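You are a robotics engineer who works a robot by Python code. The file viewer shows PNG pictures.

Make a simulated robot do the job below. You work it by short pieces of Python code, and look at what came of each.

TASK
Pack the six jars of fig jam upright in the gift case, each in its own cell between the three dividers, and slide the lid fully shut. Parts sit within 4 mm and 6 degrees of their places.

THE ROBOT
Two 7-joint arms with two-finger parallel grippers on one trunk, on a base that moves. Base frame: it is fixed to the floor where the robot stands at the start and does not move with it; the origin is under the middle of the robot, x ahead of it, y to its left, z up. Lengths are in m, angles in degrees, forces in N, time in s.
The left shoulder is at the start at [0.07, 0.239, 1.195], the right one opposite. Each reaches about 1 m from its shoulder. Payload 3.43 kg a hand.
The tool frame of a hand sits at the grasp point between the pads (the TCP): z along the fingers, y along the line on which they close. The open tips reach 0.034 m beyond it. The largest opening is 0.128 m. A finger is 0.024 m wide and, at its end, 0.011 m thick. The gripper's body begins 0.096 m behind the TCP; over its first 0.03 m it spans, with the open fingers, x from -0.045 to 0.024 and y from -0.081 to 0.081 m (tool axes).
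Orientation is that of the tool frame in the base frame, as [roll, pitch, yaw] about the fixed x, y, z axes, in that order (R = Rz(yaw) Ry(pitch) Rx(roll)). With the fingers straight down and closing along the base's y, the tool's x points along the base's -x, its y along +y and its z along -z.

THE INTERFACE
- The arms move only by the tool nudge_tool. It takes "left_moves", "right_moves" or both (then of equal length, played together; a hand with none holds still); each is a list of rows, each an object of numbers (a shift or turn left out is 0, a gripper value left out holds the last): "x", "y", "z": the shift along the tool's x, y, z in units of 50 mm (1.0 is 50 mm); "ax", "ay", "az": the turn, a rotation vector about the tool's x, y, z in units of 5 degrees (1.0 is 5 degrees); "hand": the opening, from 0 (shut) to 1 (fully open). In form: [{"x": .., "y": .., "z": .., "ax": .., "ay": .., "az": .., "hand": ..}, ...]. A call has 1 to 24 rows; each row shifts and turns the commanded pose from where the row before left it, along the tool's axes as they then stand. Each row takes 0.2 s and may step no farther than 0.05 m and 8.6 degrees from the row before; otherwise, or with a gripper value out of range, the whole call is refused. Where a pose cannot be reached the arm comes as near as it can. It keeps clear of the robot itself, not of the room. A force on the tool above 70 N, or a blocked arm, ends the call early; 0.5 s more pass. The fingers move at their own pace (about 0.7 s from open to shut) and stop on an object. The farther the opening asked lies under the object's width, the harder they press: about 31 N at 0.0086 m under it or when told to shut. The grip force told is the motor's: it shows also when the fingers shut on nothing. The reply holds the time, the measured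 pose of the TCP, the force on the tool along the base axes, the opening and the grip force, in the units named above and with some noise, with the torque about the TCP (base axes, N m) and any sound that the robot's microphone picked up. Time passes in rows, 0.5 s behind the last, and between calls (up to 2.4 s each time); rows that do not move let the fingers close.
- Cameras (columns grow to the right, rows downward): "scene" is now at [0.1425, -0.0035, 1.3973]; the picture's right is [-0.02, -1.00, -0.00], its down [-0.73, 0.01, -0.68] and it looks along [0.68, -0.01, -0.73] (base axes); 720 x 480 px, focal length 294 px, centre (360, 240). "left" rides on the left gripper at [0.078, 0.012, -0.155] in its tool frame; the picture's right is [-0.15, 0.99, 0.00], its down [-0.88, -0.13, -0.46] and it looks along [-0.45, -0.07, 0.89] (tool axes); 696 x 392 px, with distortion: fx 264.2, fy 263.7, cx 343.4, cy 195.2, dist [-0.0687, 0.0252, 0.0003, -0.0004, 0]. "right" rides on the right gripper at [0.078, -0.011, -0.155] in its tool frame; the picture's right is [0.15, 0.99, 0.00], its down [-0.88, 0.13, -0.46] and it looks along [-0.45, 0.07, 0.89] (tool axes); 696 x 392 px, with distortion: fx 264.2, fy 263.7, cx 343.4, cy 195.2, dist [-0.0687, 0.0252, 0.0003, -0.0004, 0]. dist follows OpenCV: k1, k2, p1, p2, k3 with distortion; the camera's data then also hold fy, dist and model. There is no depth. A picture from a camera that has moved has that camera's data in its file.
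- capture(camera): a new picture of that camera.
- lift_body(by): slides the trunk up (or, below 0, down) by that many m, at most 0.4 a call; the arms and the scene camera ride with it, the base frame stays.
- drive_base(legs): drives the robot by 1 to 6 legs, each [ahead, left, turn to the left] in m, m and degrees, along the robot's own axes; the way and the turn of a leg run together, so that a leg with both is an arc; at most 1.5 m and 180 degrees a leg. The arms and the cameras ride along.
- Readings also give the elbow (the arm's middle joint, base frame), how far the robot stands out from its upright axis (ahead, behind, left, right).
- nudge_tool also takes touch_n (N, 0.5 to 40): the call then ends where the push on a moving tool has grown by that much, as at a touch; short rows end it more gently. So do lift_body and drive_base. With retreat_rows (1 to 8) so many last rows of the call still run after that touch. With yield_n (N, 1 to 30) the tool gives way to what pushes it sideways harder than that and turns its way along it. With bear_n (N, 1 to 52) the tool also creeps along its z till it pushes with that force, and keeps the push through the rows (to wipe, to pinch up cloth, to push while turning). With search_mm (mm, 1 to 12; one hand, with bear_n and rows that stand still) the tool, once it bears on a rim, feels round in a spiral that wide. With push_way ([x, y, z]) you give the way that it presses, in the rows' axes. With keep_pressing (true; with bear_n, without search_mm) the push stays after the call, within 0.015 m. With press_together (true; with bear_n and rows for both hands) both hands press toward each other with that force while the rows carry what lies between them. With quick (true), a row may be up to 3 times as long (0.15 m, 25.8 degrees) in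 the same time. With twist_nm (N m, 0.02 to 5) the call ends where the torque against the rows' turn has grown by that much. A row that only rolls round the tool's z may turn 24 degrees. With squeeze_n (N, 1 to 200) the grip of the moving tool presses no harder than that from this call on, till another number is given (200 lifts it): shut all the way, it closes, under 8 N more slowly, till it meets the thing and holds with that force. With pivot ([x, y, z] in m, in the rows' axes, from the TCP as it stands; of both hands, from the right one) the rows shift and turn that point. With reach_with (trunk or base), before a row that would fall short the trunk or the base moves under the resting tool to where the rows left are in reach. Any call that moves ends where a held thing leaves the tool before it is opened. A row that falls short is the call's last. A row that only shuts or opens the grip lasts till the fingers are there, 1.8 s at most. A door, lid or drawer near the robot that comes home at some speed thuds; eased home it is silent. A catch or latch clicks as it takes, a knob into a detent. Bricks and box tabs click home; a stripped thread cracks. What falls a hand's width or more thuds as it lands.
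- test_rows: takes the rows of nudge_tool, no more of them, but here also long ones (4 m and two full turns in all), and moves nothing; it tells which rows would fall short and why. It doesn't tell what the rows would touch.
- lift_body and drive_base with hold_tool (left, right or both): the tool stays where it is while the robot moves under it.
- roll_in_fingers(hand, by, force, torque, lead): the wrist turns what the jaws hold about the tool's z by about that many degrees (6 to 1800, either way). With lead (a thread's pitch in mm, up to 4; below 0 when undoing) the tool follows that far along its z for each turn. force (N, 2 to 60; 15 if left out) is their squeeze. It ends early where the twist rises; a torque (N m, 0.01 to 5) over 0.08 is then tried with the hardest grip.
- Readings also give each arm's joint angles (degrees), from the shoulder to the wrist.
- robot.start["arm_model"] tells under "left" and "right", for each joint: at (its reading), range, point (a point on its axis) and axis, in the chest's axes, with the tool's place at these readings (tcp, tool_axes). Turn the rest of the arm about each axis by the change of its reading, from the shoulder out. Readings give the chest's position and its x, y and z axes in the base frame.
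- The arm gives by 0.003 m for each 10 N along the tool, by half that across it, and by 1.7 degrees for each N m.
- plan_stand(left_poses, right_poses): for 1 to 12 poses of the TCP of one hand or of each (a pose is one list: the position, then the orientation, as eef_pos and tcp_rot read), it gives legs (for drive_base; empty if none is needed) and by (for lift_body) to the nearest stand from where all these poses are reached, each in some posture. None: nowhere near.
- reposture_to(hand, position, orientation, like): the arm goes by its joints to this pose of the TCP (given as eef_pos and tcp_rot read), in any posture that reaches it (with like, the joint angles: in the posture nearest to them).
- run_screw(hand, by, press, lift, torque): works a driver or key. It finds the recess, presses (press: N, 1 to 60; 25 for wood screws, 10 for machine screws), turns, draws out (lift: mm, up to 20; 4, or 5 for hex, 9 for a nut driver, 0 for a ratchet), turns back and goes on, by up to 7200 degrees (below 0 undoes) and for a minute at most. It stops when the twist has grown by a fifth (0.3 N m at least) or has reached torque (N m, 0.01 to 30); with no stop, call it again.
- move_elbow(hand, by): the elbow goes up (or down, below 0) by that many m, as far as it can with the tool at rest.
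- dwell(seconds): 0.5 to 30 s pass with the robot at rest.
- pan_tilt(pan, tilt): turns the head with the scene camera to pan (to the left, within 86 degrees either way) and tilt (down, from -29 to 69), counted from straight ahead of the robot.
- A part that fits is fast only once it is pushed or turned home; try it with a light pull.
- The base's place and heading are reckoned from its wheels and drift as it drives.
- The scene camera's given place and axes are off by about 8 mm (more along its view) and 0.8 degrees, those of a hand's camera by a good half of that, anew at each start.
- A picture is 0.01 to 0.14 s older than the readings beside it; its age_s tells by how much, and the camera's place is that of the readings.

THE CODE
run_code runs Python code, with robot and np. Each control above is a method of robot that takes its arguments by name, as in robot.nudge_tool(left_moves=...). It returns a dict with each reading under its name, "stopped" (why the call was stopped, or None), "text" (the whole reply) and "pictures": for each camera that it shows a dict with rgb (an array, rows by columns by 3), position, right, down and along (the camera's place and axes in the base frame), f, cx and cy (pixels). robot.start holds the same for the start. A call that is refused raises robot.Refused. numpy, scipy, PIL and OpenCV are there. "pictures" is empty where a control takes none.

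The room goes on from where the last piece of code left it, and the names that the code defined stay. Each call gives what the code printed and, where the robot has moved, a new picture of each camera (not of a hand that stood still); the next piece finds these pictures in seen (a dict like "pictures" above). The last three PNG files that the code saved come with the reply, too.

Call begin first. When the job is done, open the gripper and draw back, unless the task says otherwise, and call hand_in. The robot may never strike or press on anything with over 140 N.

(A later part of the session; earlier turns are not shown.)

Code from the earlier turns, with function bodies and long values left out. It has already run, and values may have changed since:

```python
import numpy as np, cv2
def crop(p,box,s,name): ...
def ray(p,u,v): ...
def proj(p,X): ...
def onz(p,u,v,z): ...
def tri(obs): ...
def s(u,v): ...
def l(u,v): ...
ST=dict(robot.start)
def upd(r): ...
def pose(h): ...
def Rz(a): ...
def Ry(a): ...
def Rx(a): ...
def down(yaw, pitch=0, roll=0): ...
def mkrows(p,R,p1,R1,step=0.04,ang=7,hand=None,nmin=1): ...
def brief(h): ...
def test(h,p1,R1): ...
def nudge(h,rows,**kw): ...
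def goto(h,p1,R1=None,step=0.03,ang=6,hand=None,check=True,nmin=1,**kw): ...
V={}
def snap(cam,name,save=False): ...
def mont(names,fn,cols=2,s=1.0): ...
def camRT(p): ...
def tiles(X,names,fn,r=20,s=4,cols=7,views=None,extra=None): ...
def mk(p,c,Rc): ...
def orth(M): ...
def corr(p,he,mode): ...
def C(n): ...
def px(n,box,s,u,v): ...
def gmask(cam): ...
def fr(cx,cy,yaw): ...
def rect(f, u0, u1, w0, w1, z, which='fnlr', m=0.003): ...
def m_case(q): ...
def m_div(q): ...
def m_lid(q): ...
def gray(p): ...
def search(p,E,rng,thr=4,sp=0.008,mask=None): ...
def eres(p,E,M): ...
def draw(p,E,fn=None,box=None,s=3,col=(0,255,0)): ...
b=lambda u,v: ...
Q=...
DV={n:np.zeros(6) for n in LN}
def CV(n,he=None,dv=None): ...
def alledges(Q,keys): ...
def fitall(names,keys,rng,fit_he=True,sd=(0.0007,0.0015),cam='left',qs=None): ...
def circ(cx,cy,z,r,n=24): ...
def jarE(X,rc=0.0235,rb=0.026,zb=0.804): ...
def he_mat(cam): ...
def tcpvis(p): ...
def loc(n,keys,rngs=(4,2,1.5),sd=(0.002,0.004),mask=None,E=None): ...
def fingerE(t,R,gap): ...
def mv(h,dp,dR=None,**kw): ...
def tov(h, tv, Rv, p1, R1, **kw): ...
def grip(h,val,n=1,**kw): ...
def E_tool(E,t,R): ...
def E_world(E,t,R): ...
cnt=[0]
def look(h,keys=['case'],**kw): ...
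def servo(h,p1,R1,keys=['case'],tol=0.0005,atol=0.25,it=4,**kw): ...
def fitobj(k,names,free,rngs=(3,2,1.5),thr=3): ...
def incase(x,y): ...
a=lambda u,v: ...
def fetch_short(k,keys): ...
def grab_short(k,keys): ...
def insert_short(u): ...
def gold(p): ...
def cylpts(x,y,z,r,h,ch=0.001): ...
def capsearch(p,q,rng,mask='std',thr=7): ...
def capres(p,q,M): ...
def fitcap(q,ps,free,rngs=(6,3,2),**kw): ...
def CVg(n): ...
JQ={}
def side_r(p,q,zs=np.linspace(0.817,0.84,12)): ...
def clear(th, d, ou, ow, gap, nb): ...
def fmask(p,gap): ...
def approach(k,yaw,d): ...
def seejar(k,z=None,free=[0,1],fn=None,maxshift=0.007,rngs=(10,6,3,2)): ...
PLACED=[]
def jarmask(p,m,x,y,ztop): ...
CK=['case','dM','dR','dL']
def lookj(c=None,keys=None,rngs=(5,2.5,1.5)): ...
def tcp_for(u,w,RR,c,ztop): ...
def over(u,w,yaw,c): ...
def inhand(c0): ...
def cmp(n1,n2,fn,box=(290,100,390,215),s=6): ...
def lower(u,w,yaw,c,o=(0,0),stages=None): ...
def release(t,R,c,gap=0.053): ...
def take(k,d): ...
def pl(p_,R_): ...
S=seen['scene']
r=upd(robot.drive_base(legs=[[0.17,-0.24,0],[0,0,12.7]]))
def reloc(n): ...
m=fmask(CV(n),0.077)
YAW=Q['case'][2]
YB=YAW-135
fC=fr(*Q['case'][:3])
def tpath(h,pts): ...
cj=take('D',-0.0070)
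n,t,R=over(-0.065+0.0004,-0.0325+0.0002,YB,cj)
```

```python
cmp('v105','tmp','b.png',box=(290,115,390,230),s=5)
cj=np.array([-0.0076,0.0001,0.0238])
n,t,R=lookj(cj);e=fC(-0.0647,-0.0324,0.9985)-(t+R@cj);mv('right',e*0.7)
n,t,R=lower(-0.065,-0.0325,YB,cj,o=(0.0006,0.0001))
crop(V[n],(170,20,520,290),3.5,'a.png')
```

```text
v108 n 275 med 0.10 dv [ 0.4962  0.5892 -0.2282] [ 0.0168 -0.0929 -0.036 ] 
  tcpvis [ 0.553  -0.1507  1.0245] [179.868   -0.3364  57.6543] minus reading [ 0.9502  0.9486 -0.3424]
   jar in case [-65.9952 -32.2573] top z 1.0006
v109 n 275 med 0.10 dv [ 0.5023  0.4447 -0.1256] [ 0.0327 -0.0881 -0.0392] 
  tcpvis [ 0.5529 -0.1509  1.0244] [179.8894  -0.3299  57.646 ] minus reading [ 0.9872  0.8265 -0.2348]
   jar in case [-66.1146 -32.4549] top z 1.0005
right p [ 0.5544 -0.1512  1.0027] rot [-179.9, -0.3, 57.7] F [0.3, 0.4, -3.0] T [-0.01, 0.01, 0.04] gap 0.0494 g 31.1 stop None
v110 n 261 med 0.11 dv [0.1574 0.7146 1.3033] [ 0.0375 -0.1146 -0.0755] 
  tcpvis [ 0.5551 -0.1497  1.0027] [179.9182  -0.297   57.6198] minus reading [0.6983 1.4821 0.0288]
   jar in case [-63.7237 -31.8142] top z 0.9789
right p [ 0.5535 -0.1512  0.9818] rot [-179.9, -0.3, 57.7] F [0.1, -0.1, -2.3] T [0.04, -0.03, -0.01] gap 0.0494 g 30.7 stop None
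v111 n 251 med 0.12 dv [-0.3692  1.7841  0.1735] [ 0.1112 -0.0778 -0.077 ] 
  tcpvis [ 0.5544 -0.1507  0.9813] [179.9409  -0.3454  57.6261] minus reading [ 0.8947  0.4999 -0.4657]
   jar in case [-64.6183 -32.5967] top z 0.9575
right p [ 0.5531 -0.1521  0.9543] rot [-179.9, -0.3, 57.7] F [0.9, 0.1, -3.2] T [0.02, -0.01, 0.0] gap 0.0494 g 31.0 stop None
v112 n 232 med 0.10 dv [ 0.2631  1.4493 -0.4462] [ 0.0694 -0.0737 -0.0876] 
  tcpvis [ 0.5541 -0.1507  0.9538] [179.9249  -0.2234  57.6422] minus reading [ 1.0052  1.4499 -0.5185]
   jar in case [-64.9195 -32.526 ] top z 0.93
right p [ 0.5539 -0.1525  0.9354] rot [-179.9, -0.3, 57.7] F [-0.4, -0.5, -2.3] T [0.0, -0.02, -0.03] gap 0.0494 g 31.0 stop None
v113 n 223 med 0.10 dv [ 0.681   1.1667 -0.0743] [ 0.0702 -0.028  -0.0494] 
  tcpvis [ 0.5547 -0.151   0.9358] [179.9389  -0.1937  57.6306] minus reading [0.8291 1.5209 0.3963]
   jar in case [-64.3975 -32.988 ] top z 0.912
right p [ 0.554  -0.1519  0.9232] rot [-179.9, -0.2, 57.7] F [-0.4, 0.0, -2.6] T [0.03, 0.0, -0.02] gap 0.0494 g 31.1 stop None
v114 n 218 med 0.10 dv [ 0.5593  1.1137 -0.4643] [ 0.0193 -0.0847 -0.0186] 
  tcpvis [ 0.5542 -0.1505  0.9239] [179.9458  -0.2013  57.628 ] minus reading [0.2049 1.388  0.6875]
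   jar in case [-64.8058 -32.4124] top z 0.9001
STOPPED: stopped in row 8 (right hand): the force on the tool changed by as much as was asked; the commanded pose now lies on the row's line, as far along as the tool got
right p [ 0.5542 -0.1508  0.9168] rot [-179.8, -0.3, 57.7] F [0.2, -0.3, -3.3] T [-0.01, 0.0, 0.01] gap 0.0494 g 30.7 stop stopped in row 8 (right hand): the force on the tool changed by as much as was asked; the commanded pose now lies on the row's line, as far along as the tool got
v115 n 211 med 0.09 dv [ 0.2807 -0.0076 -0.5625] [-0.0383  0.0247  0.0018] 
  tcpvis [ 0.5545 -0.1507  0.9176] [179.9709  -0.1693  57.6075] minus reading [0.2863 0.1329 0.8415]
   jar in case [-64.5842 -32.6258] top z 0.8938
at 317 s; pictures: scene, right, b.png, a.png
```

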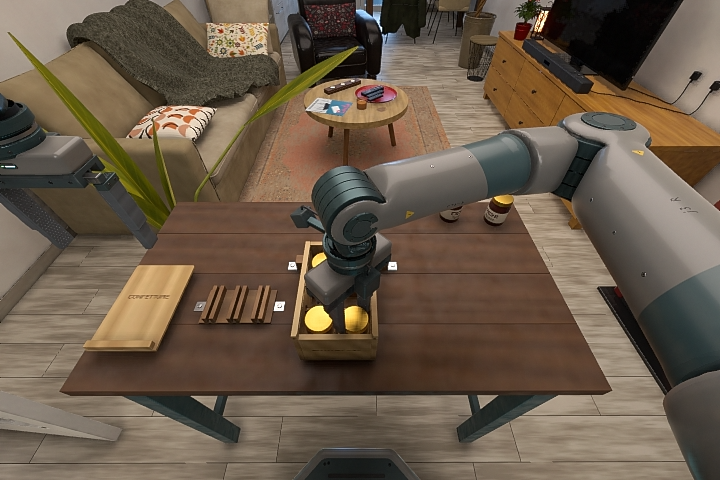

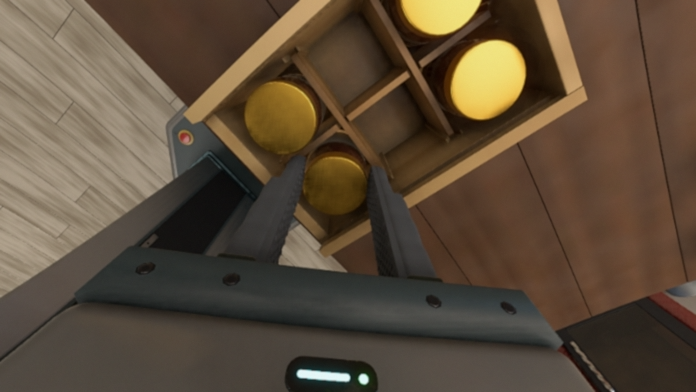

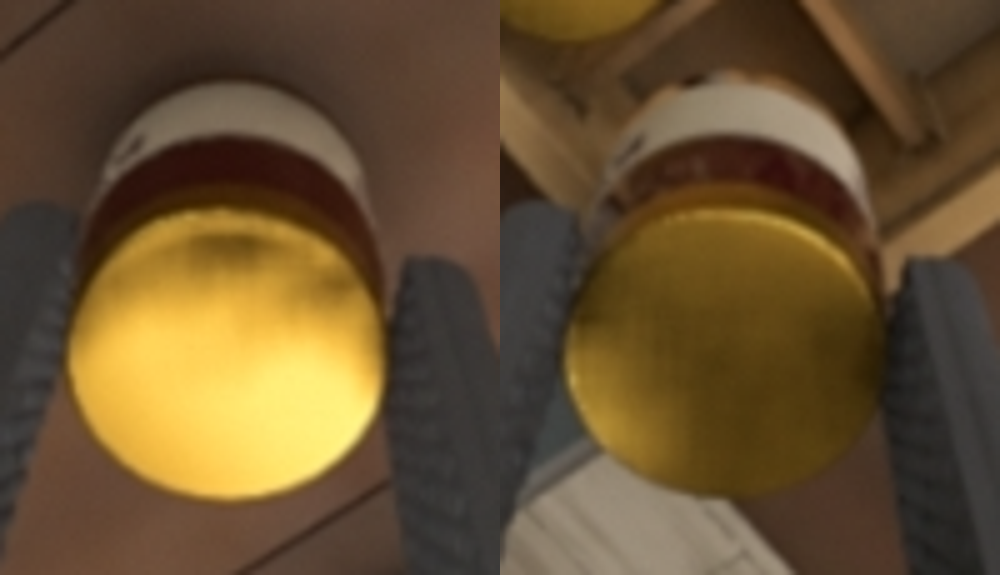

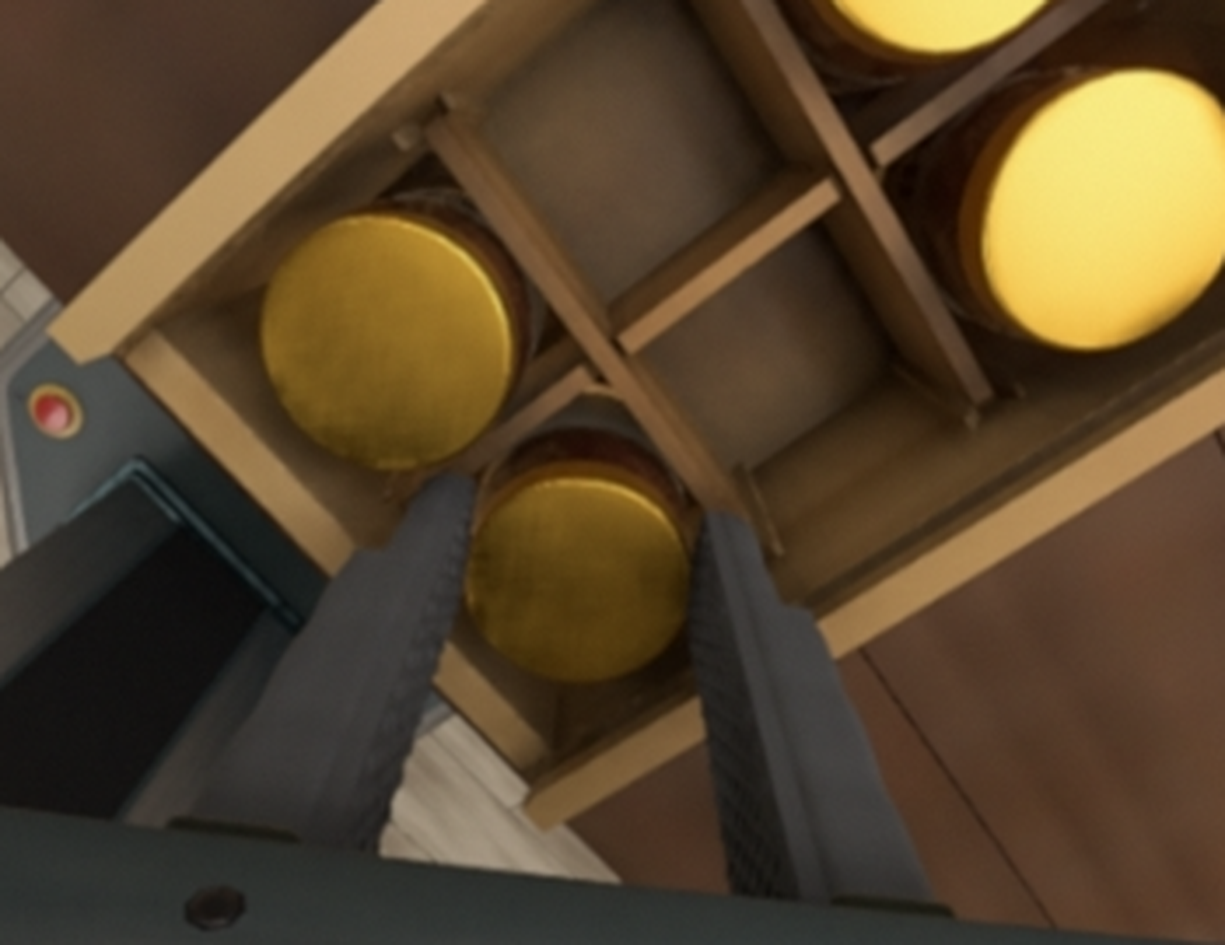

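```python
release(t,R,cj)
n,t,R,c=approach('E',-45,0.0)
cj=take('E',0.0)
YM=YAW-90
n,t,R=over(0.0004,0.0325,YM,cj)
inhand(cj)
```

```text
right p [ 0.5539 -0.1508  0.9165] rot [-179.9, -0.2, 57.7] F [0.1, 0.0, -0.3] T [-0.04, 0.0, -0.01] gap 0.0534 g 0.1 stop None
right p [ 0.553  -0.1516  0.9512] rot [-179.9, -0.2, 57.7] F [0.2, 0.0, 0.6] T [0.01, -0.03, 0.0] gap 0.0534 g 0.1 stop None
v116 n 281 med 0.11 dv [-1.1024 -0.3263 -0.6758] [ 0.0342  0.0085 -0.163 ] 
  tcpvis [ 0.5548 -0.1506  1.0028] [179.9896  -0.1653  57.5526] minus reading [ 0.5876  1.3908 -0.4723]
placed in case at [-64.6733 -31.3521] 43 0.14344321505492985
v117 E [ 0.9595 -0.3336  0.886 ] 48 0.15 in tool [ 3.3082 -1.3279 64.201 ]
v118 E [ 0.9608 -0.3339  0.886 ] 48 0.2 in tool [ 0.0533 -0.7354 43.7019]
right p [ 0.9598 -0.3358  0.9098] rot [179.7, 0.1, 135.1] F [-0.2, -0.5, -0.6] T [0.01, -0.02, 0.02] gap 0.0762 g 0.1 stop None
v119 E [ 0.9583 -0.3322  0.886 ] 48 0.31 in tool [ 1.7539  0.3097 23.0944]
v120 E [ 0.9596 -0.3334  0.886 ] 48 0.26 in tool [-1.0825  0.0606 25.419 ]
v121 E [ 0.9596 -0.3328  0.886 ] 48 0.11 in tool [ 0.6582 -0.0421 23.8673]
v122 E [ 0.9602 -0.3333  0.886 ] 48 0.12 in tool [-0.3411 -0.2507 23.823 ]
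v123 E [ 0.9602 -0.3334  0.886 ] 48 0.28 in tool [-0.03   -0.2817 23.9116]
right p [ 0.9594 -0.3338  0.9101] rot [180.0, 0.0, 135.2] F [0.0, -0.6, -0.4] T [0.02, -0.01, -0.01] gap 0.0494 g 31.1 stop None
v124 E [ 0.9602 -0.3329  0.886 ] 30 0.16 in tool [ 0.3039  0.2926 22.788 ]
right p [ 0.9593 -0.3334  0.9235] rot [180.0, 0.1, 135.2] F [-0.7, -0.3, -3.6] T [-0.01, 0.01, 0.02] gap 0.0494 g 30.8 stop None
in hand [ 0.369   0.2636 22.7881] 30 0.18599836377961054
right p [ 0.5998 -0.079   1.0371] rot [180.0, -0.2, 102.6] F [0.1, 0.6, -3.6] T [0.02, -0.01, -0.02] gap 0.0494 g 30.5 stop None
v125 n 173 med 0.09 dv [ 0.2786  0.0111 -0.9429] [-0.0651 -0.0858 -0.0772] 
  tcpvis [ 0.6007 -0.0787  1.0377] [179.8647  -0.213  102.543 ] minus reading [0.8587 0.276  0.6191]
   jar in case [ 1.9214 33.1433] top z 1.0149
v126 n 168 med 0.08 dv [-0.6945  1.682  -0.1765] [ 0.0298 -0.0183 -0.0715] 
  tcpvis [ 0.5996 -0.0793  1.0239] [179.9041   0.2591 102.5253] minus reading [ 0.0307  0.6727 -0.4872]
   jar in case [ 0.7695 32.5937] top z 1.0011
in hand [ 0.5966  0.4763 22.7868] 19 0.27583540620258873
at 342 s; pictures: scene, right, a.png
```

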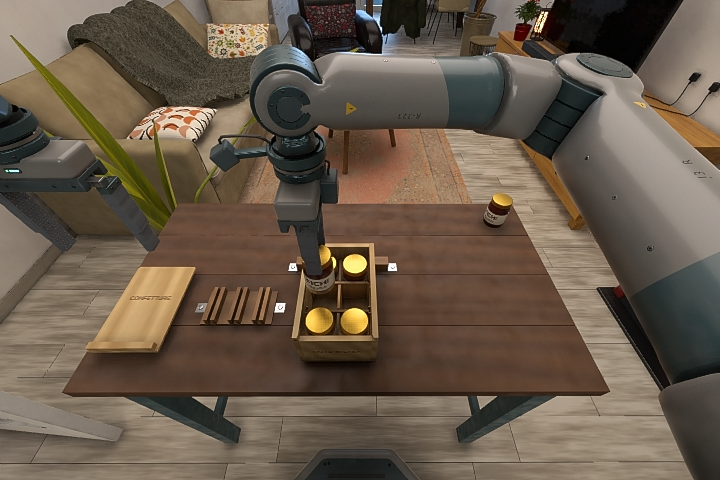

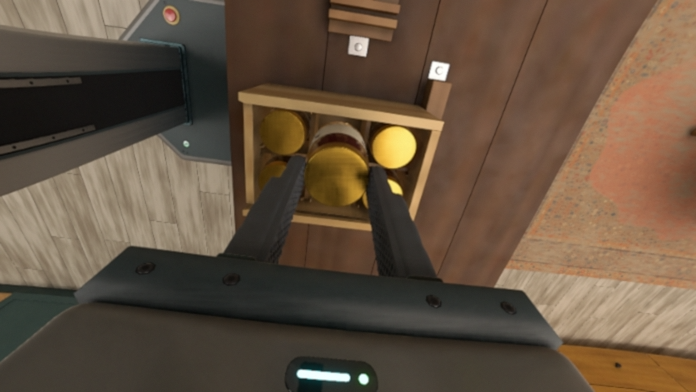

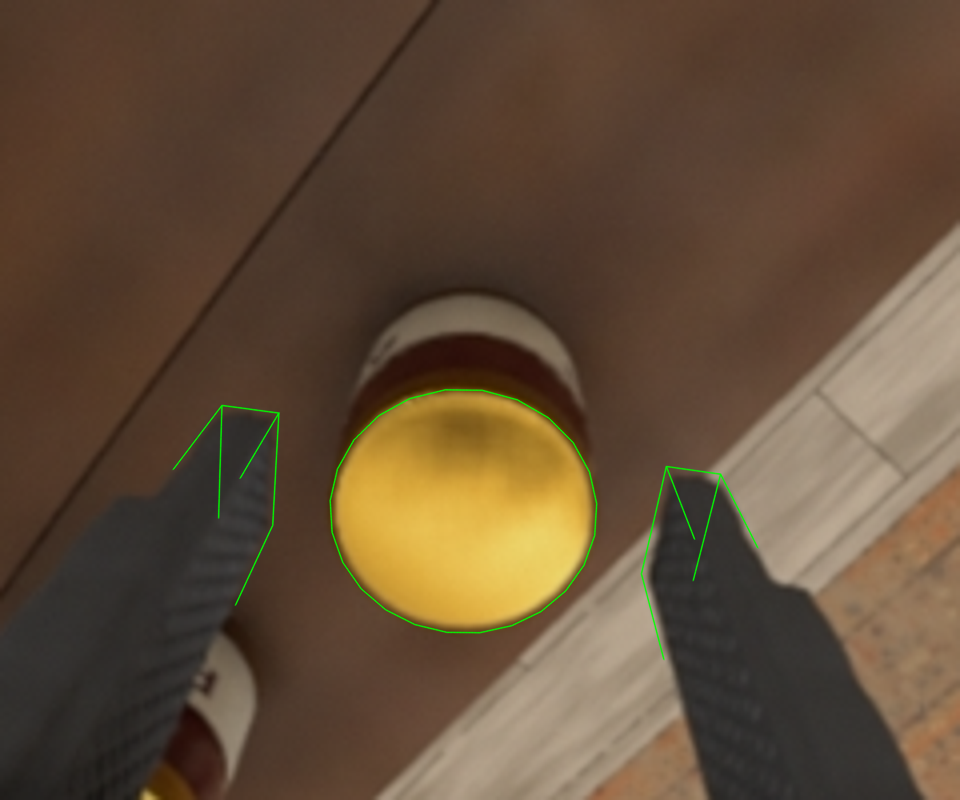

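```python
cj=np.array([0.0001,0.0001,0.0236])
n,t,R=lower(0.0002,0.0325,YM,cj,o=(0.0002,0))
crop(V[n],(170,20,520,290),3.5,'a.png')
```

```text
v127 n 167 med 0.08 dv [-0.6897  1.6665 -0.1834] [ 0.0318 -0.0176 -0.0711] 
  tcpvis [ 0.5996 -0.0793  1.0239] [179.9044   0.257  102.5257] minus reading [ 0.034   0.6629 -0.4972]
   jar in case [ 0.5783 32.3775] top z 1.0003
right p [ 0.5998 -0.0809  1.0028] rot [179.9, 0.3, 102.6] F [0.6, -0.6, -2.0] T [0.02, 0.0, -0.01] gap 0.0494 g 31.0 stop None
v128 n 174 med 0.09 dv [ 0.6915  0.077  -0.87  ] [ 0.0543 -0.0738 -0.0674] 
  tcpvis [ 0.5991 -0.079   1.003 ] [179.7654   0.3519 102.5222] minus reading [-0.6596  1.9045  0.1672]
   jar in case [ 0.2294 32.7802] top z 0.9794
right p [ 0.5984 -0.0803  0.9808] rot [179.9, 0.3, 102.6] F [-0.4, 0.0, -3.4] T [0.01, 0.02, 0.02] gap 0.0494 g 30.8 stop None
v129 n 173 med 0.08 dv [ 0.8829  0.9714 -0.0154] [ 0.0606 -0.0987 -0.0669] 
  tcpvis [ 0.5997 -0.0791  0.9806] [179.8751   0.3319 102.5227] minus reading [ 1.3324  1.1879 -0.231 ]
   jar in case [ 0.7359 32.5443] top z 0.957
right p [ 0.5978 -0.081   0.954 ] rot [179.9, 0.3, 102.6] F [0.1, -0.3, -3.5] T [-0.01, 0.03, 0.01] gap 0.0494 g 30.8 stop None
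v130 n 158 med 0.10 dv [-0.0896  0.8733 -0.2539] [ 0.0144 -0.0618 -0.0015] 
  tcpvis [ 0.5995 -0.0796  0.9542] [179.9393   0.3531 102.4951] minus reading [1.6692 1.3722 0.1541]
   jar in case [ 0.339  32.0906] top z 0.9306
right p [ 0.5977 -0.081   0.9351] rot [179.9, 0.3, 102.6] F [0.2, 1.1, -3.2] T [0.0, -0.01, -0.02] gap 0.0494 g 31.7 stop None
v131 n 137 med 0.13 dv [-1.4644  1.5064  0.7668] [ 0.0211 -0.0465 -0.1431] 
  tcpvis [ 0.5988 -0.08    0.9347] [179.8971   0.3298 102.527 ] minus reading [ 1.1189  1.0208 -0.4478]
   jar in case [-0.3554 31.9009] top z 0.9111
right p [ 0.5992 -0.0813  0.9235] rot [179.9, 0.3, 102.6] F [1.0, 0.0, -3.7] T [-0.02, 0.0, -0.02] gap 0.0494 g 31.0 stop None
v132 n 132 med 0.11 dv [0.3872 1.1632 0.2826] [ 0.0033 -0.1193 -0.0195] 
  tcpvis [ 0.5994 -0.0791  0.9233] [179.8658   0.3119 102.4936] minus reading [ 0.2186  2.214  -0.155 ]
   jar in case [ 0.4394 32.6471] top z 0.8997
STOPPED: stopped in row 7 (right hand): the force on the tool changed by as much as was asked; the commanded pose now lies on the row's line, as far along as the tool got
right p [ 0.599  -0.0816  0.918 ] rot [179.9, 0.3, 102.6] F [-0.4, 0.3, -2.6] T [0.02, 0.0, 0.01] gap 0.0494 g 30.7 stop stopped in row 7 (right hand): the force on the tool changed by as much as was asked; the commanded pose now lies on the row's line, as far along as the tool got
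v133 n 131 med 0.13 dv [0.5663 0.7125 0.2022] [-0.007  -0.0542 -0.0944] 
  tcpvis [ 0.5992 -0.0796  0.9177] [179.8702   0.3602 102.4933] minus reading [ 0.2005  2.0386 -0.2634]
   jar in case [ 0.12   32.2116] top z 0.8941
at 353 s; pictures: scene, right, a.png
```

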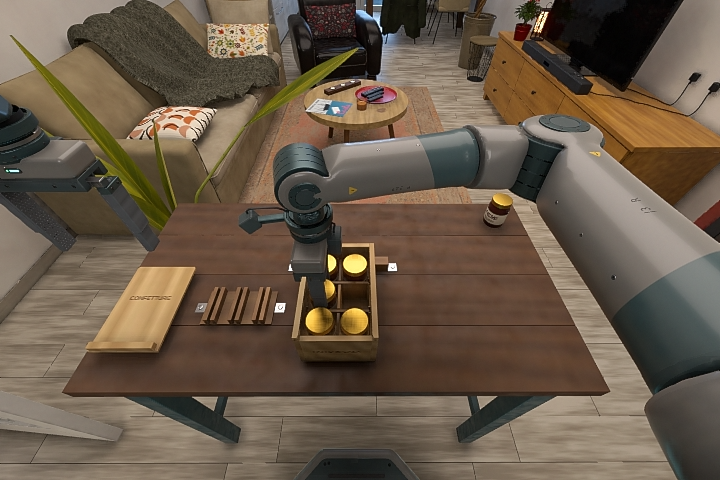

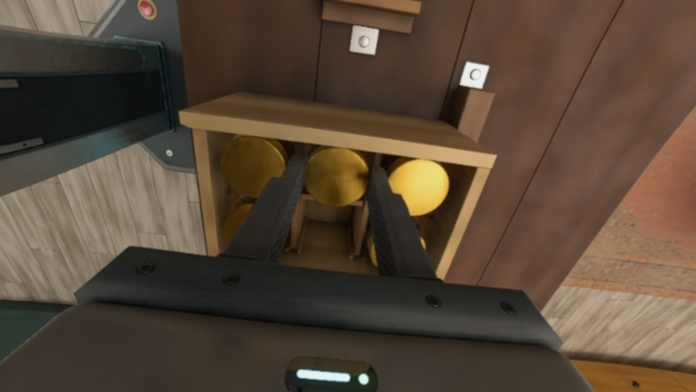

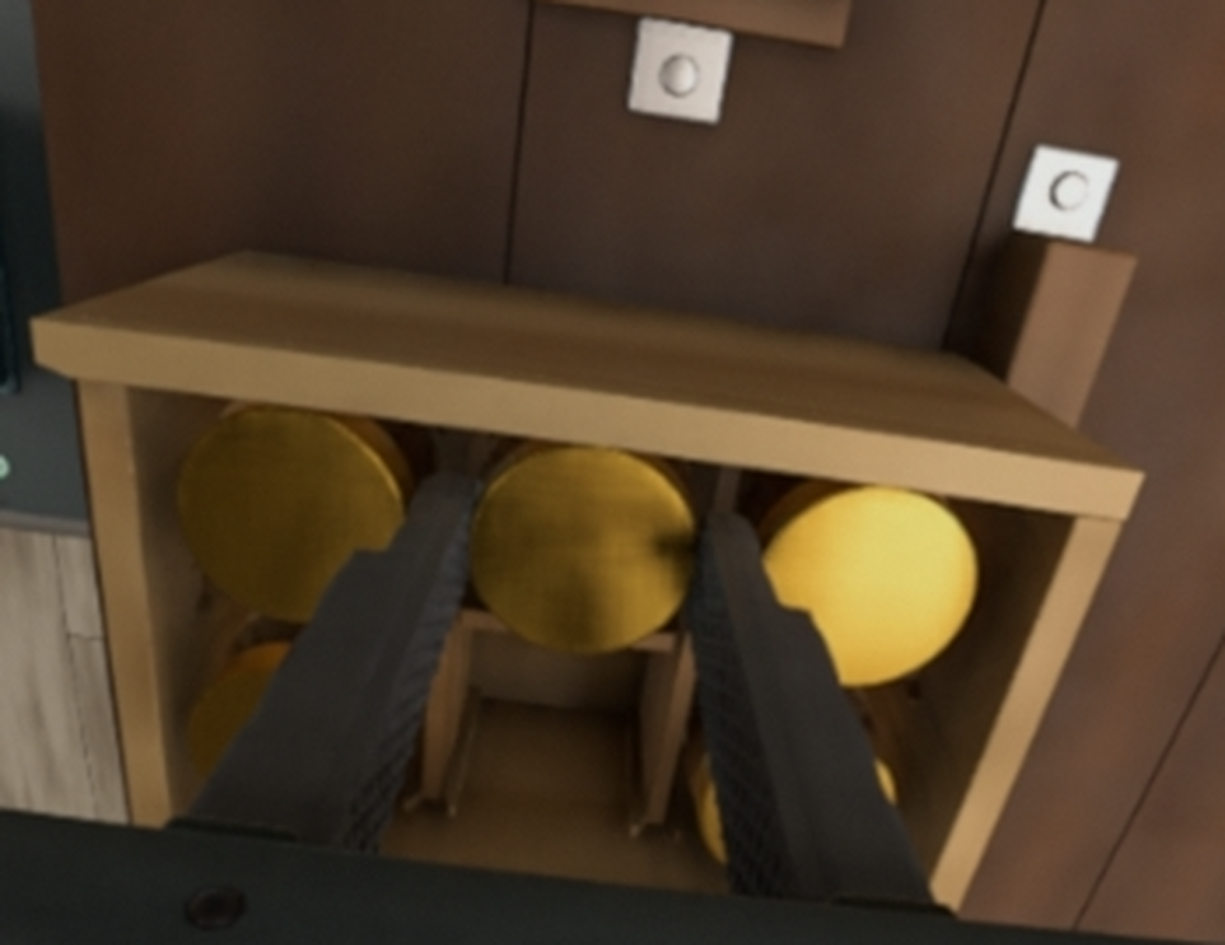

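```python
release(t,R,cj)
n,t,R,c=approach('F',-45,0.0)
cj=take('F',0.0)
n,t,R=over(-0.0002,-0.0325,YM,cj)
inhand(cj)
```

```text
right p [ 0.5983 -0.0796  0.9185] rot [-179.8, 0.5, 102.6] F [-0.5, -0.2, 0.2] T [0.02, -0.04, -0.03] gap 0.0533 g 0.0 stop None
right p [ 0.5969 -0.0794  0.9538] rot [-179.8, 0.5, 102.6] F [-0.4, -0.8, -0.4] T [0.01, -0.01, 0.02] gap 0.0533 g 0.0 stop None
v134 n 194 med 0.08 dv [-0.203   0.2568 -0.2715] [ 0.0462 -0.0383 -0.038 ] 
  tcpvis [ 0.5985 -0.0794  1.0023] [179.9361   0.3623 102.5152] minus reading [-0.41    0.0494 -0.6511]
placed in case at [-0.0873 32.0823] 48 0.11208744076778032
v135 F [ 0.9745 -0.4558  0.886 ] 48 0.21 in tool [ 0.4399 -1.9328 62.4708]
v136 F [ 0.9742 -0.4556  0.886 ] 48 0.07 in tool [-0.9411 -0.2846 45.0051]
right p [ 0.9734 -0.4565  0.911 ] rot [179.9, -0.4, 135.3] F [0.5, 0.3, 1.0] T [0.04, 0.01, 0.02] gap 0.0766 g 0.1 stop None
v137 F [ 0.9747 -0.4569  0.886 ] 48 0.12 in tool [-0.4361  0.8469 25.5373]
v138 F [ 0.9733 -0.4547  0.886 ] 48 0.11 in tool [ 0.4046 -0.3553 22.8348]
v139 F [ 0.9734 -0.4548  0.886 ] 46 0.16 in tool [ 0.1137 -0.5598 22.9035]
right p [ 0.974  -0.455   0.9088] rot [179.9, -0.2, 135.4] F [-0.7, -1.3, -0.9] T [0.02, 0.01, 0.0] gap 0.0492 g 30.8 stop None
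v140 F [ 0.9722 -0.4552  0.886 ] 30 0.16 in tool [ 0.2876  0.4596 22.3376]
right p [ 0.9725 -0.455   0.9246] rot [179.9, -0.2, 135.3] F [0.4, -0.2, -3.1] T [0.0, 0.01, 0.0] gap 0.0492 g 31.0 stop None
in hand [ 0.3313  0.4673 22.3378] 30 0.1546296956391089
right p [ 0.6159 -0.141   1.0382] rot [-179.8, 0.1, 102.6] F [-0.3, 0.0, -3.4] T [-0.03, -0.01, 0.0] gap 0.0495 g 31.1 stop None
v141 n 252 med 0.11 dv [0.2077 0.9907 1.1656] [ 0.0464 -0.0503 -0.0577] 
  tcpvis [ 0.6155 -0.1398  1.0394] [-179.9226    0.0343  102.5855] minus reading [-0.3774  1.2037  1.211 ]
   jar in case [  3.0344 -29.8176] top z 1.0171
v142 n 254 med 0.11 dv [0.2706 0.6777 0.6563] [ 0.0282 -0.0558 -0.1192] 
  tcpvis [ 0.6129 -0.144   1.0215] [179.9532   0.0771 102.6014] minus reading [1.155  1.4625 0.0852]
   jar in case [ -0.4546 -33.3829] top z 0.9991
in hand [ 0.9504  0.1626 22.3366] 17 0.15813891938242364
at 379 s; pictures: scene, right, a.png
```

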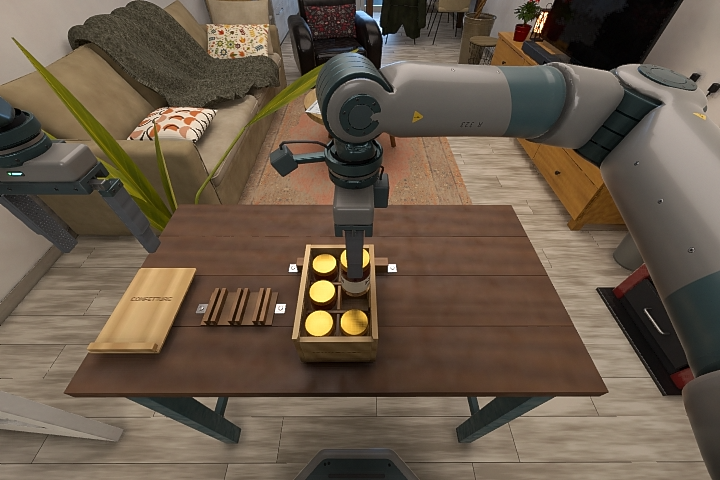

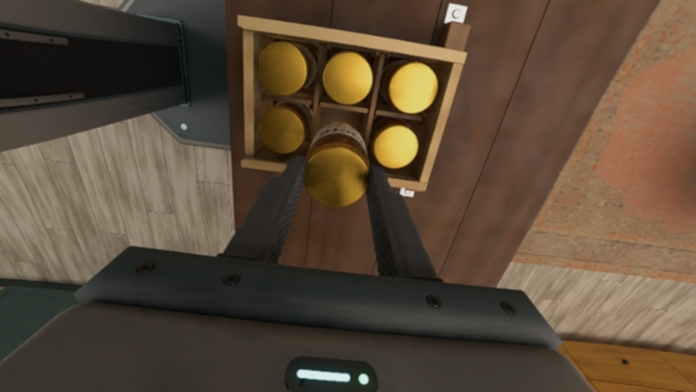

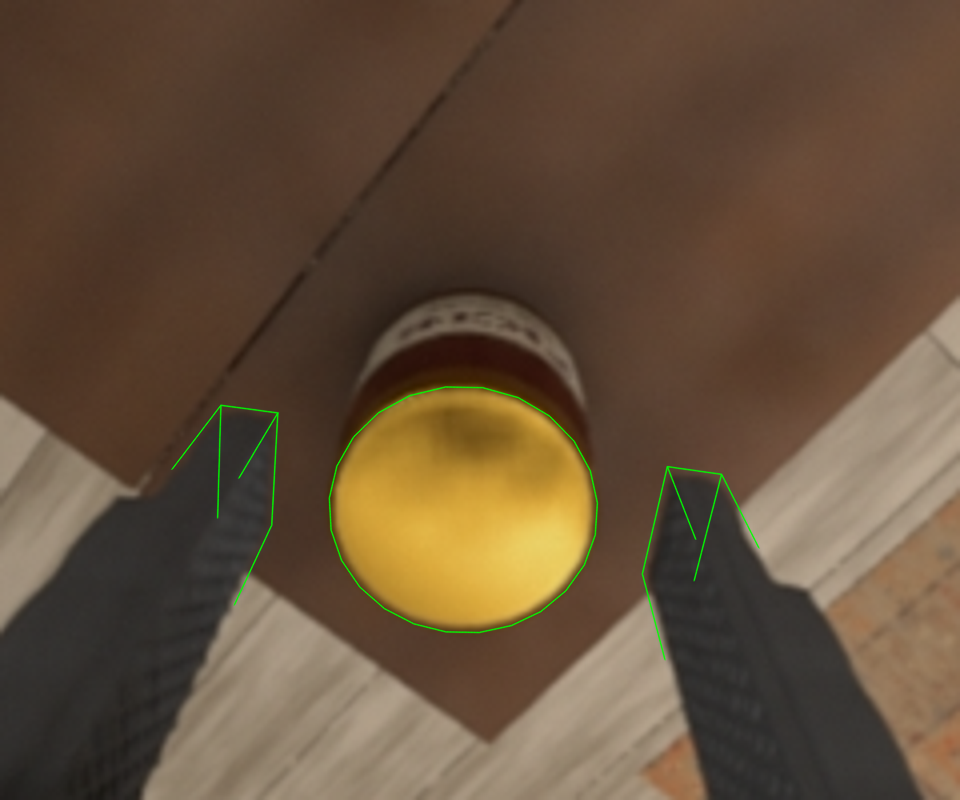

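```python
cj=np.array([0.0002,0.0002,0.0229])
n,t,R=lower(-0.0002,-0.0325,YM,cj,o=(-0.0001,0))
crop(V[n],(170,0,520,270),3.5,'a.png')
```

```text
v143 n 256 med 0.12 dv [0.3235 0.6685 0.6481] [ 0.0309 -0.0459 -0.1151] 
  tcpvis [ 0.6129 -0.144   1.0215] [179.9622   0.0723 102.6056] minus reading [1.1859 1.4627 0.0693]
   jar in case [ -0.6873 -33.4753] top z 0.9986
right p [ 0.6137 -0.1439  1.0028] rot [-179.9, 0.1, 102.6] F [0.8, 0.2, -2.1] T [-0.01, 0.0, -0.03] gap 0.0495 g 31.3 stop None
v144 n 245 med 0.10 dv [-0.0604 -0.2623  0.794 ] [-0.0597 -0.0338 -0.0125] 
  tcpvis [ 0.6125 -0.1431  1.0024] [179.9428   0.0914 102.606 ] minus reading [-1.2263  0.7751 -0.4455]
   jar in case [ -0.8805 -32.5021] top z 0.9795
right p [ 0.6132 -0.1439  0.9801] rot [-179.9, 0.1, 102.6] F [-0.2, -0.4, -3.1] T [-0.02, -0.01, 0.03] gap 0.0495 g 31.1 stop None
v145 n 241 med 0.09 dv [-0.4877  0.7699  0.4343] [ 0.0525 -0.0245 -0.1043] 
  tcpvis [ 0.6134 -0.1437  0.9807] [179.9836   0.097  102.6116] minus reading [0.2393 0.1899 0.5847]
   jar in case [ -0.084 -33.288] top z 0.9578
right p [ 0.6142 -0.1438  0.9515] rot [-179.9, 0.1, 102.6] F [-0.1, -0.2, -2.9] T [-0.02, -0.01, 0.0] gap 0.0495 g 31.2 stop None
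v146 n 243 med 0.11 dv [-0.1882  0.6224 -0.3175] [-0.0062 -0.1024 -0.1523] 
  tcpvis [ 0.6137 -0.1431  0.9523] [179.9311   0.0562 102.5954] minus reading [-0.4639  0.6723  0.7867]
   jar in case [  0.355  -32.7693] top z 0.9294
right p [ 0.6119 -0.1445  0.9352] rot [-179.9, 0.1, 102.6] F [-0.4, 0.0, -2.2] T [-0.02, 0.0, -0.05] gap 0.0495 g 31.6 stop None
v147 n 241 med 0.11 dv [-0.6007  1.5038 -0.0788] [ 0.0366 -0.0157 -0.0743] 
  tcpvis [ 0.6128 -0.1432  0.9356] [179.924    0.0846 102.5963] minus reading [0.8593 1.2804 0.3689]
   jar in case [ -0.6151 -32.6548] top z 0.9127
right p [ 0.6123 -0.1442  0.9215] rot [-179.9, 0.1, 102.6] F [0.5, 0.3, -3.0] T [-0.05, 0.01, -0.02] gap 0.0495 g 30.9 stop None
v148 n 232 med 0.13 dv [-0.0954  1.7241 -0.3807] [-0.0115 -0.1509 -0.0603] 
  tcpvis [ 0.613  -0.143   0.9219] [179.9303   0.044  102.6032] minus reading [0.747  1.2018 0.4032]
   jar in case [ -0.2882 -32.486 ] top z 0.899
STOPPED: stopped in row 6 (right hand): the force on the tool changed by as much as was asked; the commanded pose now lies on the row's line, as far along as the tool got
right p [ 0.6131 -0.1445  0.917 ] rot [-179.9, 0.1, 102.6] F [0.0, -0.5, -2.3] T [0.0, -0.03, 0.0] gap 0.0495 g 31.0 stop stopped in row 6 (right hand): the force on the tool changed by as much as was asked; the commanded pose now lies on the row's line, as far along as the tool got
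v149 n 231 med 0.13 dv [-0.1827  1.0242  0.459 ] [ 0.0906 -0.0697 -0.1306] 
  tcpvis [ 0.6123 -0.1437  0.9171] [179.9405   0.1203 102.5924] minus reading [-0.7505  0.8047  0.1419]
   jar in case [ -1.1264 -33.0427] top z 0.8942
at 389 s; pictures: scene, right, a.png
```

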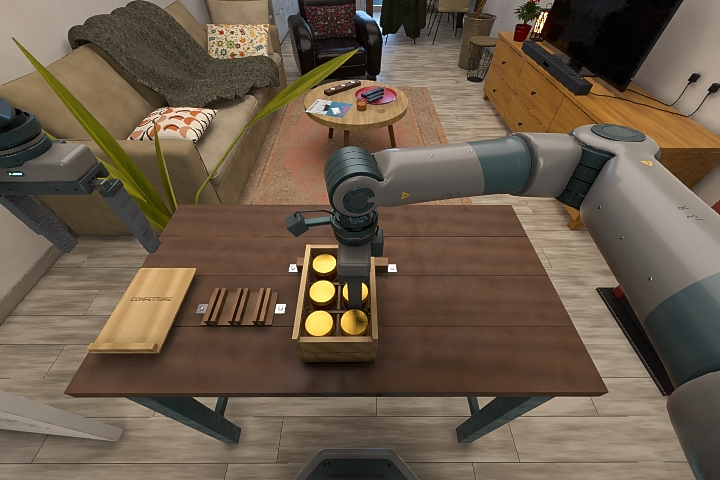

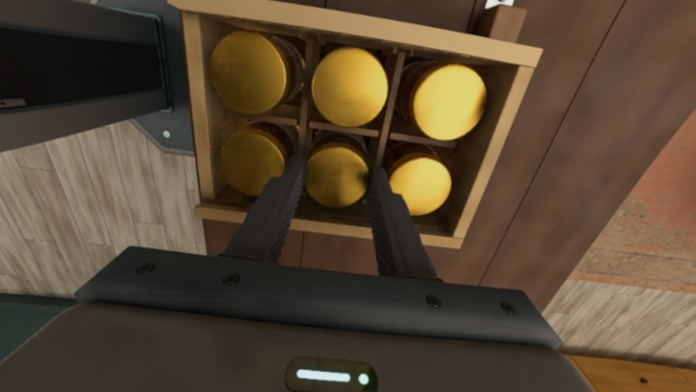

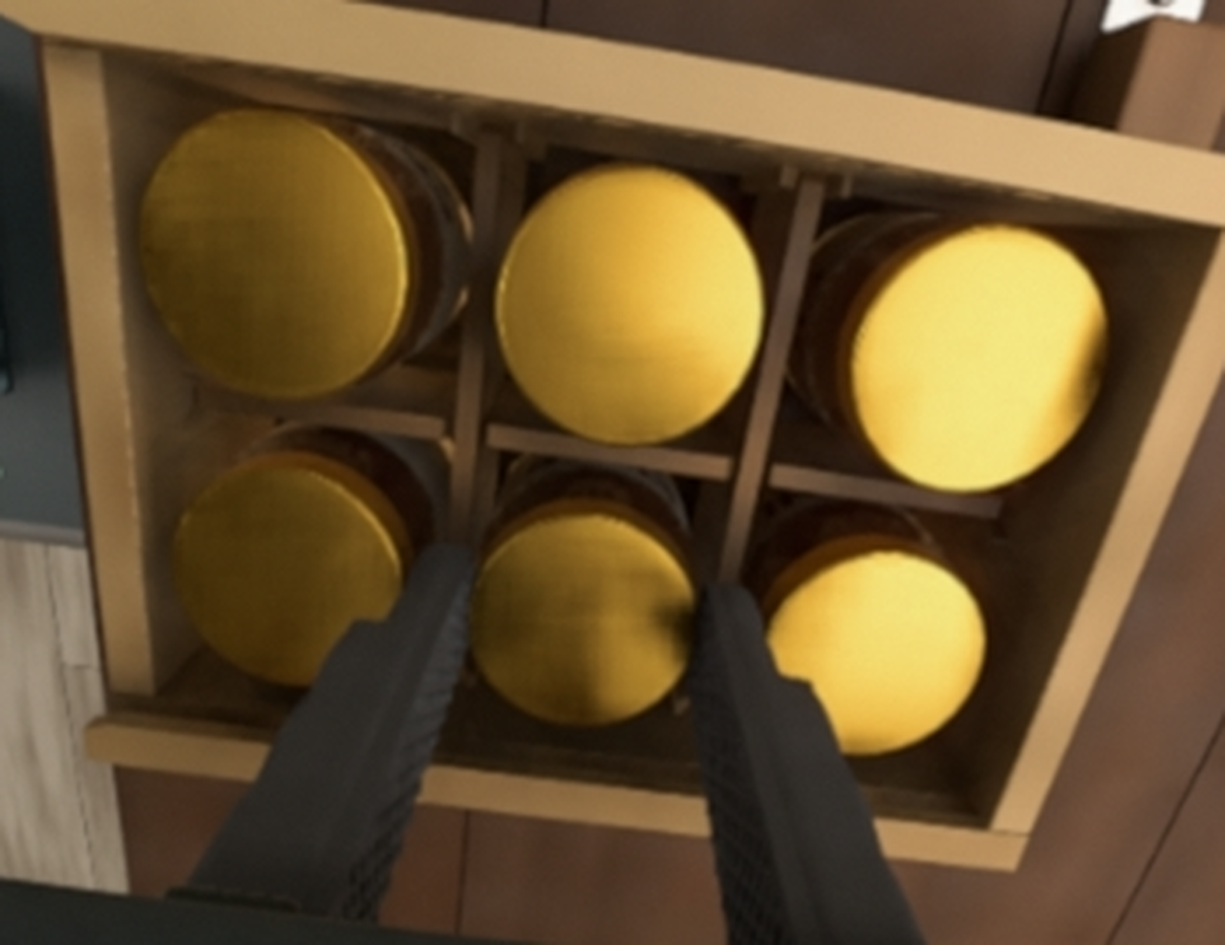

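```python
release(t,R,cj)
goto('right',fC(0,-0.03,1.0),down(YM),hand=1.0);n1,t,R=lookj()
goto('right',fC(0.03,0,1.0),down(-10,-8));n2,t,R=lookj()
for x in PLACED:
    q,a_,b_=fitcap([x[0],x[1],0.8942,0.0255,0.0015],[CVg(n1),CVg(n2)],[0,1,2],rngs=(4,2))
    print(incase(*q[:2])*1000,round(q[2],4),a_,round(b_,2))
draw(CV(n1),alledges(Q,CK),'a.png',(190,0,510,220),4);crop(V[n2],(190,0,510,260),4,'b.png')
```

```text
right p [ 0.6133 -0.1444  0.9167] rot [-179.9, 0.1, 102.6] F [0.1, -0.1, 0.6] T [0.0, 0.01, -0.01] gap 0.0526 g 0.0 stop None
right p [ 0.613  -0.1446  0.9514] rot [-179.9, 0.1, 102.6] F [0.1, 0.3, -0.4] T [0.02, 0.0, -0.02] gap 0.0526 g 0.0 stop None
v150 n 267 med 0.11 dv [-0.0979  0.6227  0.0622] [ 0.0535 -0.0805 -0.0848] 
  tcpvis [ 0.6124 -0.1431  1.0018] [-179.9365    0.1928  102.6241] minus reading [ 0.6973  2.1462 -0.0782]
placed in case at [ -1.3592 -32.9623] 48 0.14176035320689095
v151 n 268 med 0.10 dv [ 0.4363  1.3102 -0.061 ] [-0.047  -0.0926 -0.1041] 
  tcpvis [ 0.613  -0.1388  0.9997] [179.6856  -0.2526 102.6456] minus reading [-0.1047  1.241   0.383 ]
v152 n 317 med 0.10 dv [-0.0191 -0.0083  0.1986] [ 0.0457 -0.0176 -0.0927] 
  tcpvis [ 0.6359 -0.1024  1.0007] [179.9491  -7.8212 170.1222] minus reading [ 0.5072 -0.4479 -0.1563]
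[66.9486 32.7423] 0.897 96 0.18
[-67.6583  32.0049] 0.8904 63 0.17
[ 66.9273 -30.9786] 0.8971 95 0.21
[-66.6711 -31.8857] 0.8909 56 0.18
[-0.3559 32.0568] 0.8941 96 0.15
[ -1.2956 -33.3451] 0.8932 96 0.17
at 397 s; pictures: scene, right, a.png, b.png
```

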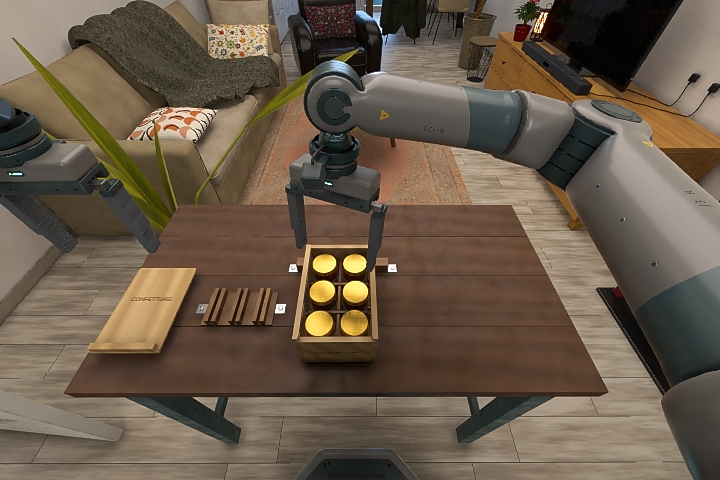

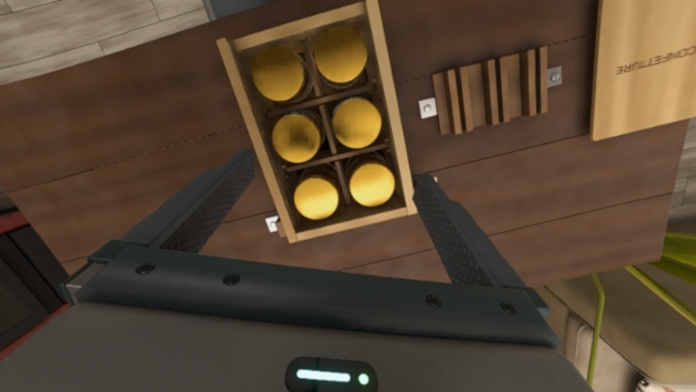

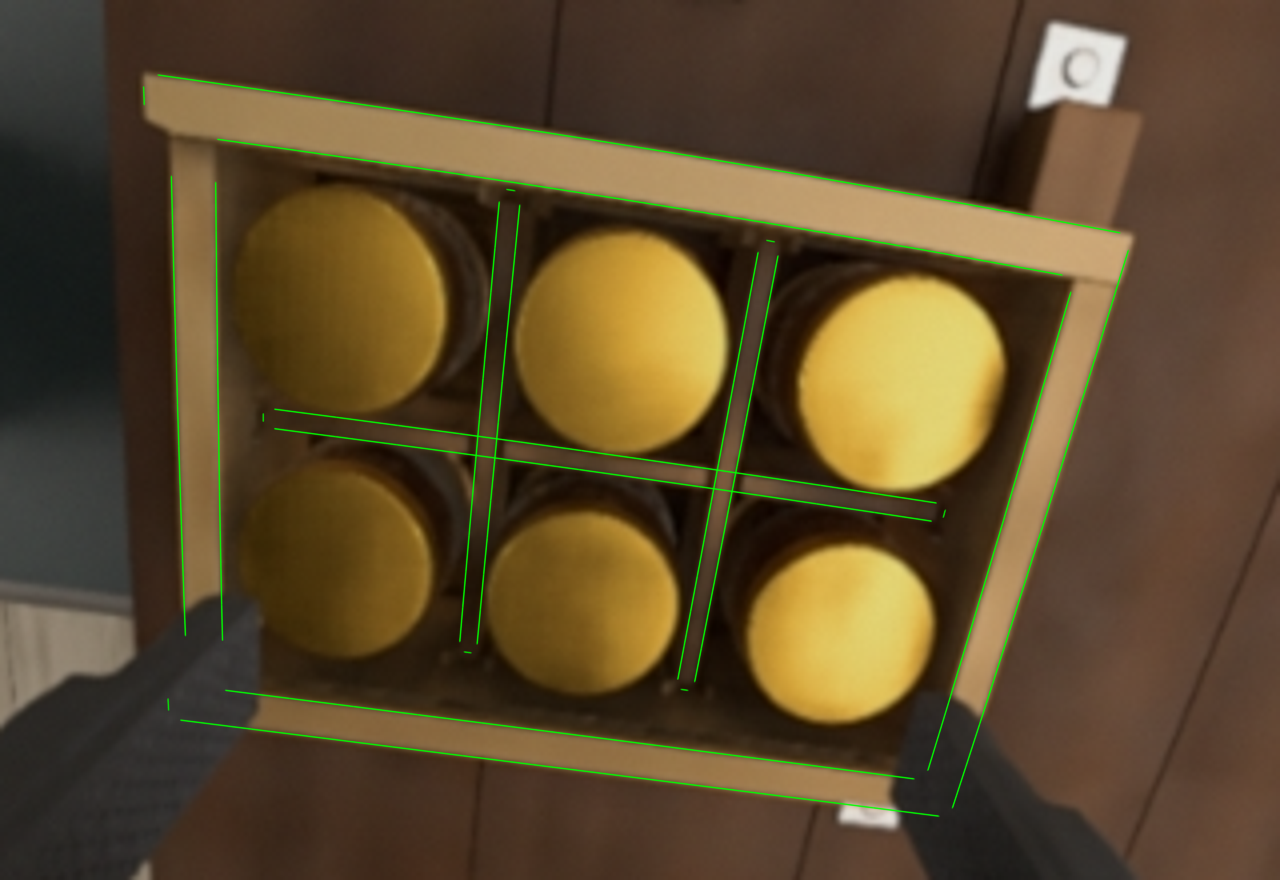

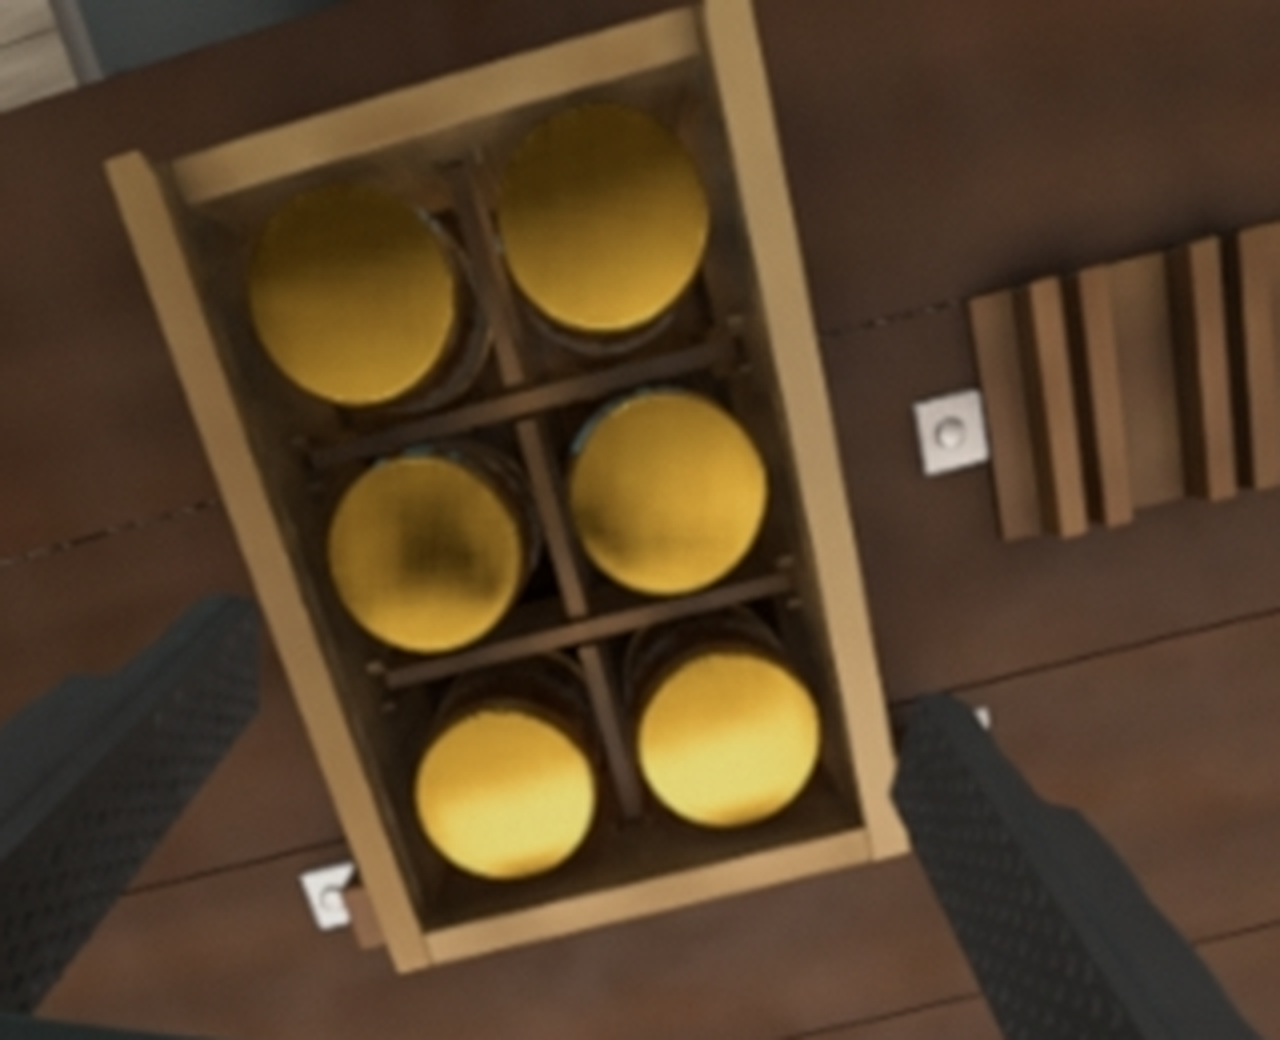

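```python
def capcheck(n):
    for x in PLACED:
        q,a_,b_=fitcap([x[0],x[1],0.8942,0.0255,0.0005],[CVg(n)],[0,1,3],rngs=(5,3,2),thr=4)
        print(n,incase(*q[:2])*1000,'r',round(q[3],4),a_,b_ and round(b_,2))
capcheck(n1);capcheck(n2);capcheck('v141');capcheck('v116')
```

```text
v151 [67.5703 32.7201] r 0.0257 48 0.14
v151 [-66.9212  32.15  ] r 0.0251 48 0.17
v151 [ 67.6548 -31.4977] r 0.0258 47 0.16
v151 [-66.0893 -30.7059] r 0.0253 41 0.17
v151 [-0.392  32.1094] r 0.0254 48 0.11
v151 [ -1.383  -32.8121] r 0.0255 48 0.12
v152 [67.7255 32.6056] r 0.0259 48 0.08
v152 [-67.1057  31.8968] r 0.0253 46 0.11
v152 [ 67.6463 -31.6711] r 0.0258 48 0.1
v152 [-66.1184 -31.327 ] r 0.0252 45 0.18
v152 [-0.3801 32.0162] r 0.0254 48 0.15
v152 [ -1.3525 -33.1459] r 0.0253 48 0.16
v141 [67.6925 32.757 ] r 0.0259 48 0.12
v141 [-66.8387  32.0837] r 0.0252 48 0.17
v141 [ 63.9366 -31.3849] r 0.026 48 0.11
v141 [-64.7897 -30.8503] r 0.0254 44 0.13
v141 [-0.2782 32.2051] r 0.0255 48 0.16
v141 [  4.8736 -37.3659] r 0.0258 5 0.01
v116 [63.9567 32.3463] r 0.0258 26 0.08
v116 [-62.2816  31.6527] r 0.0252 48 0.21
v116 [ 63.6822 -31.6113] r 0.0258 48 0.13
v116 [-64.5277 -31.2353] r 0.0252 48 0.23
v116 [-0.0873 32.0823] r 0.0255 0 None
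v116 [ -1.3592 -32.9623] r 0.0255 0 None
at 397 s; pictures: none, as the robot has not moved
```

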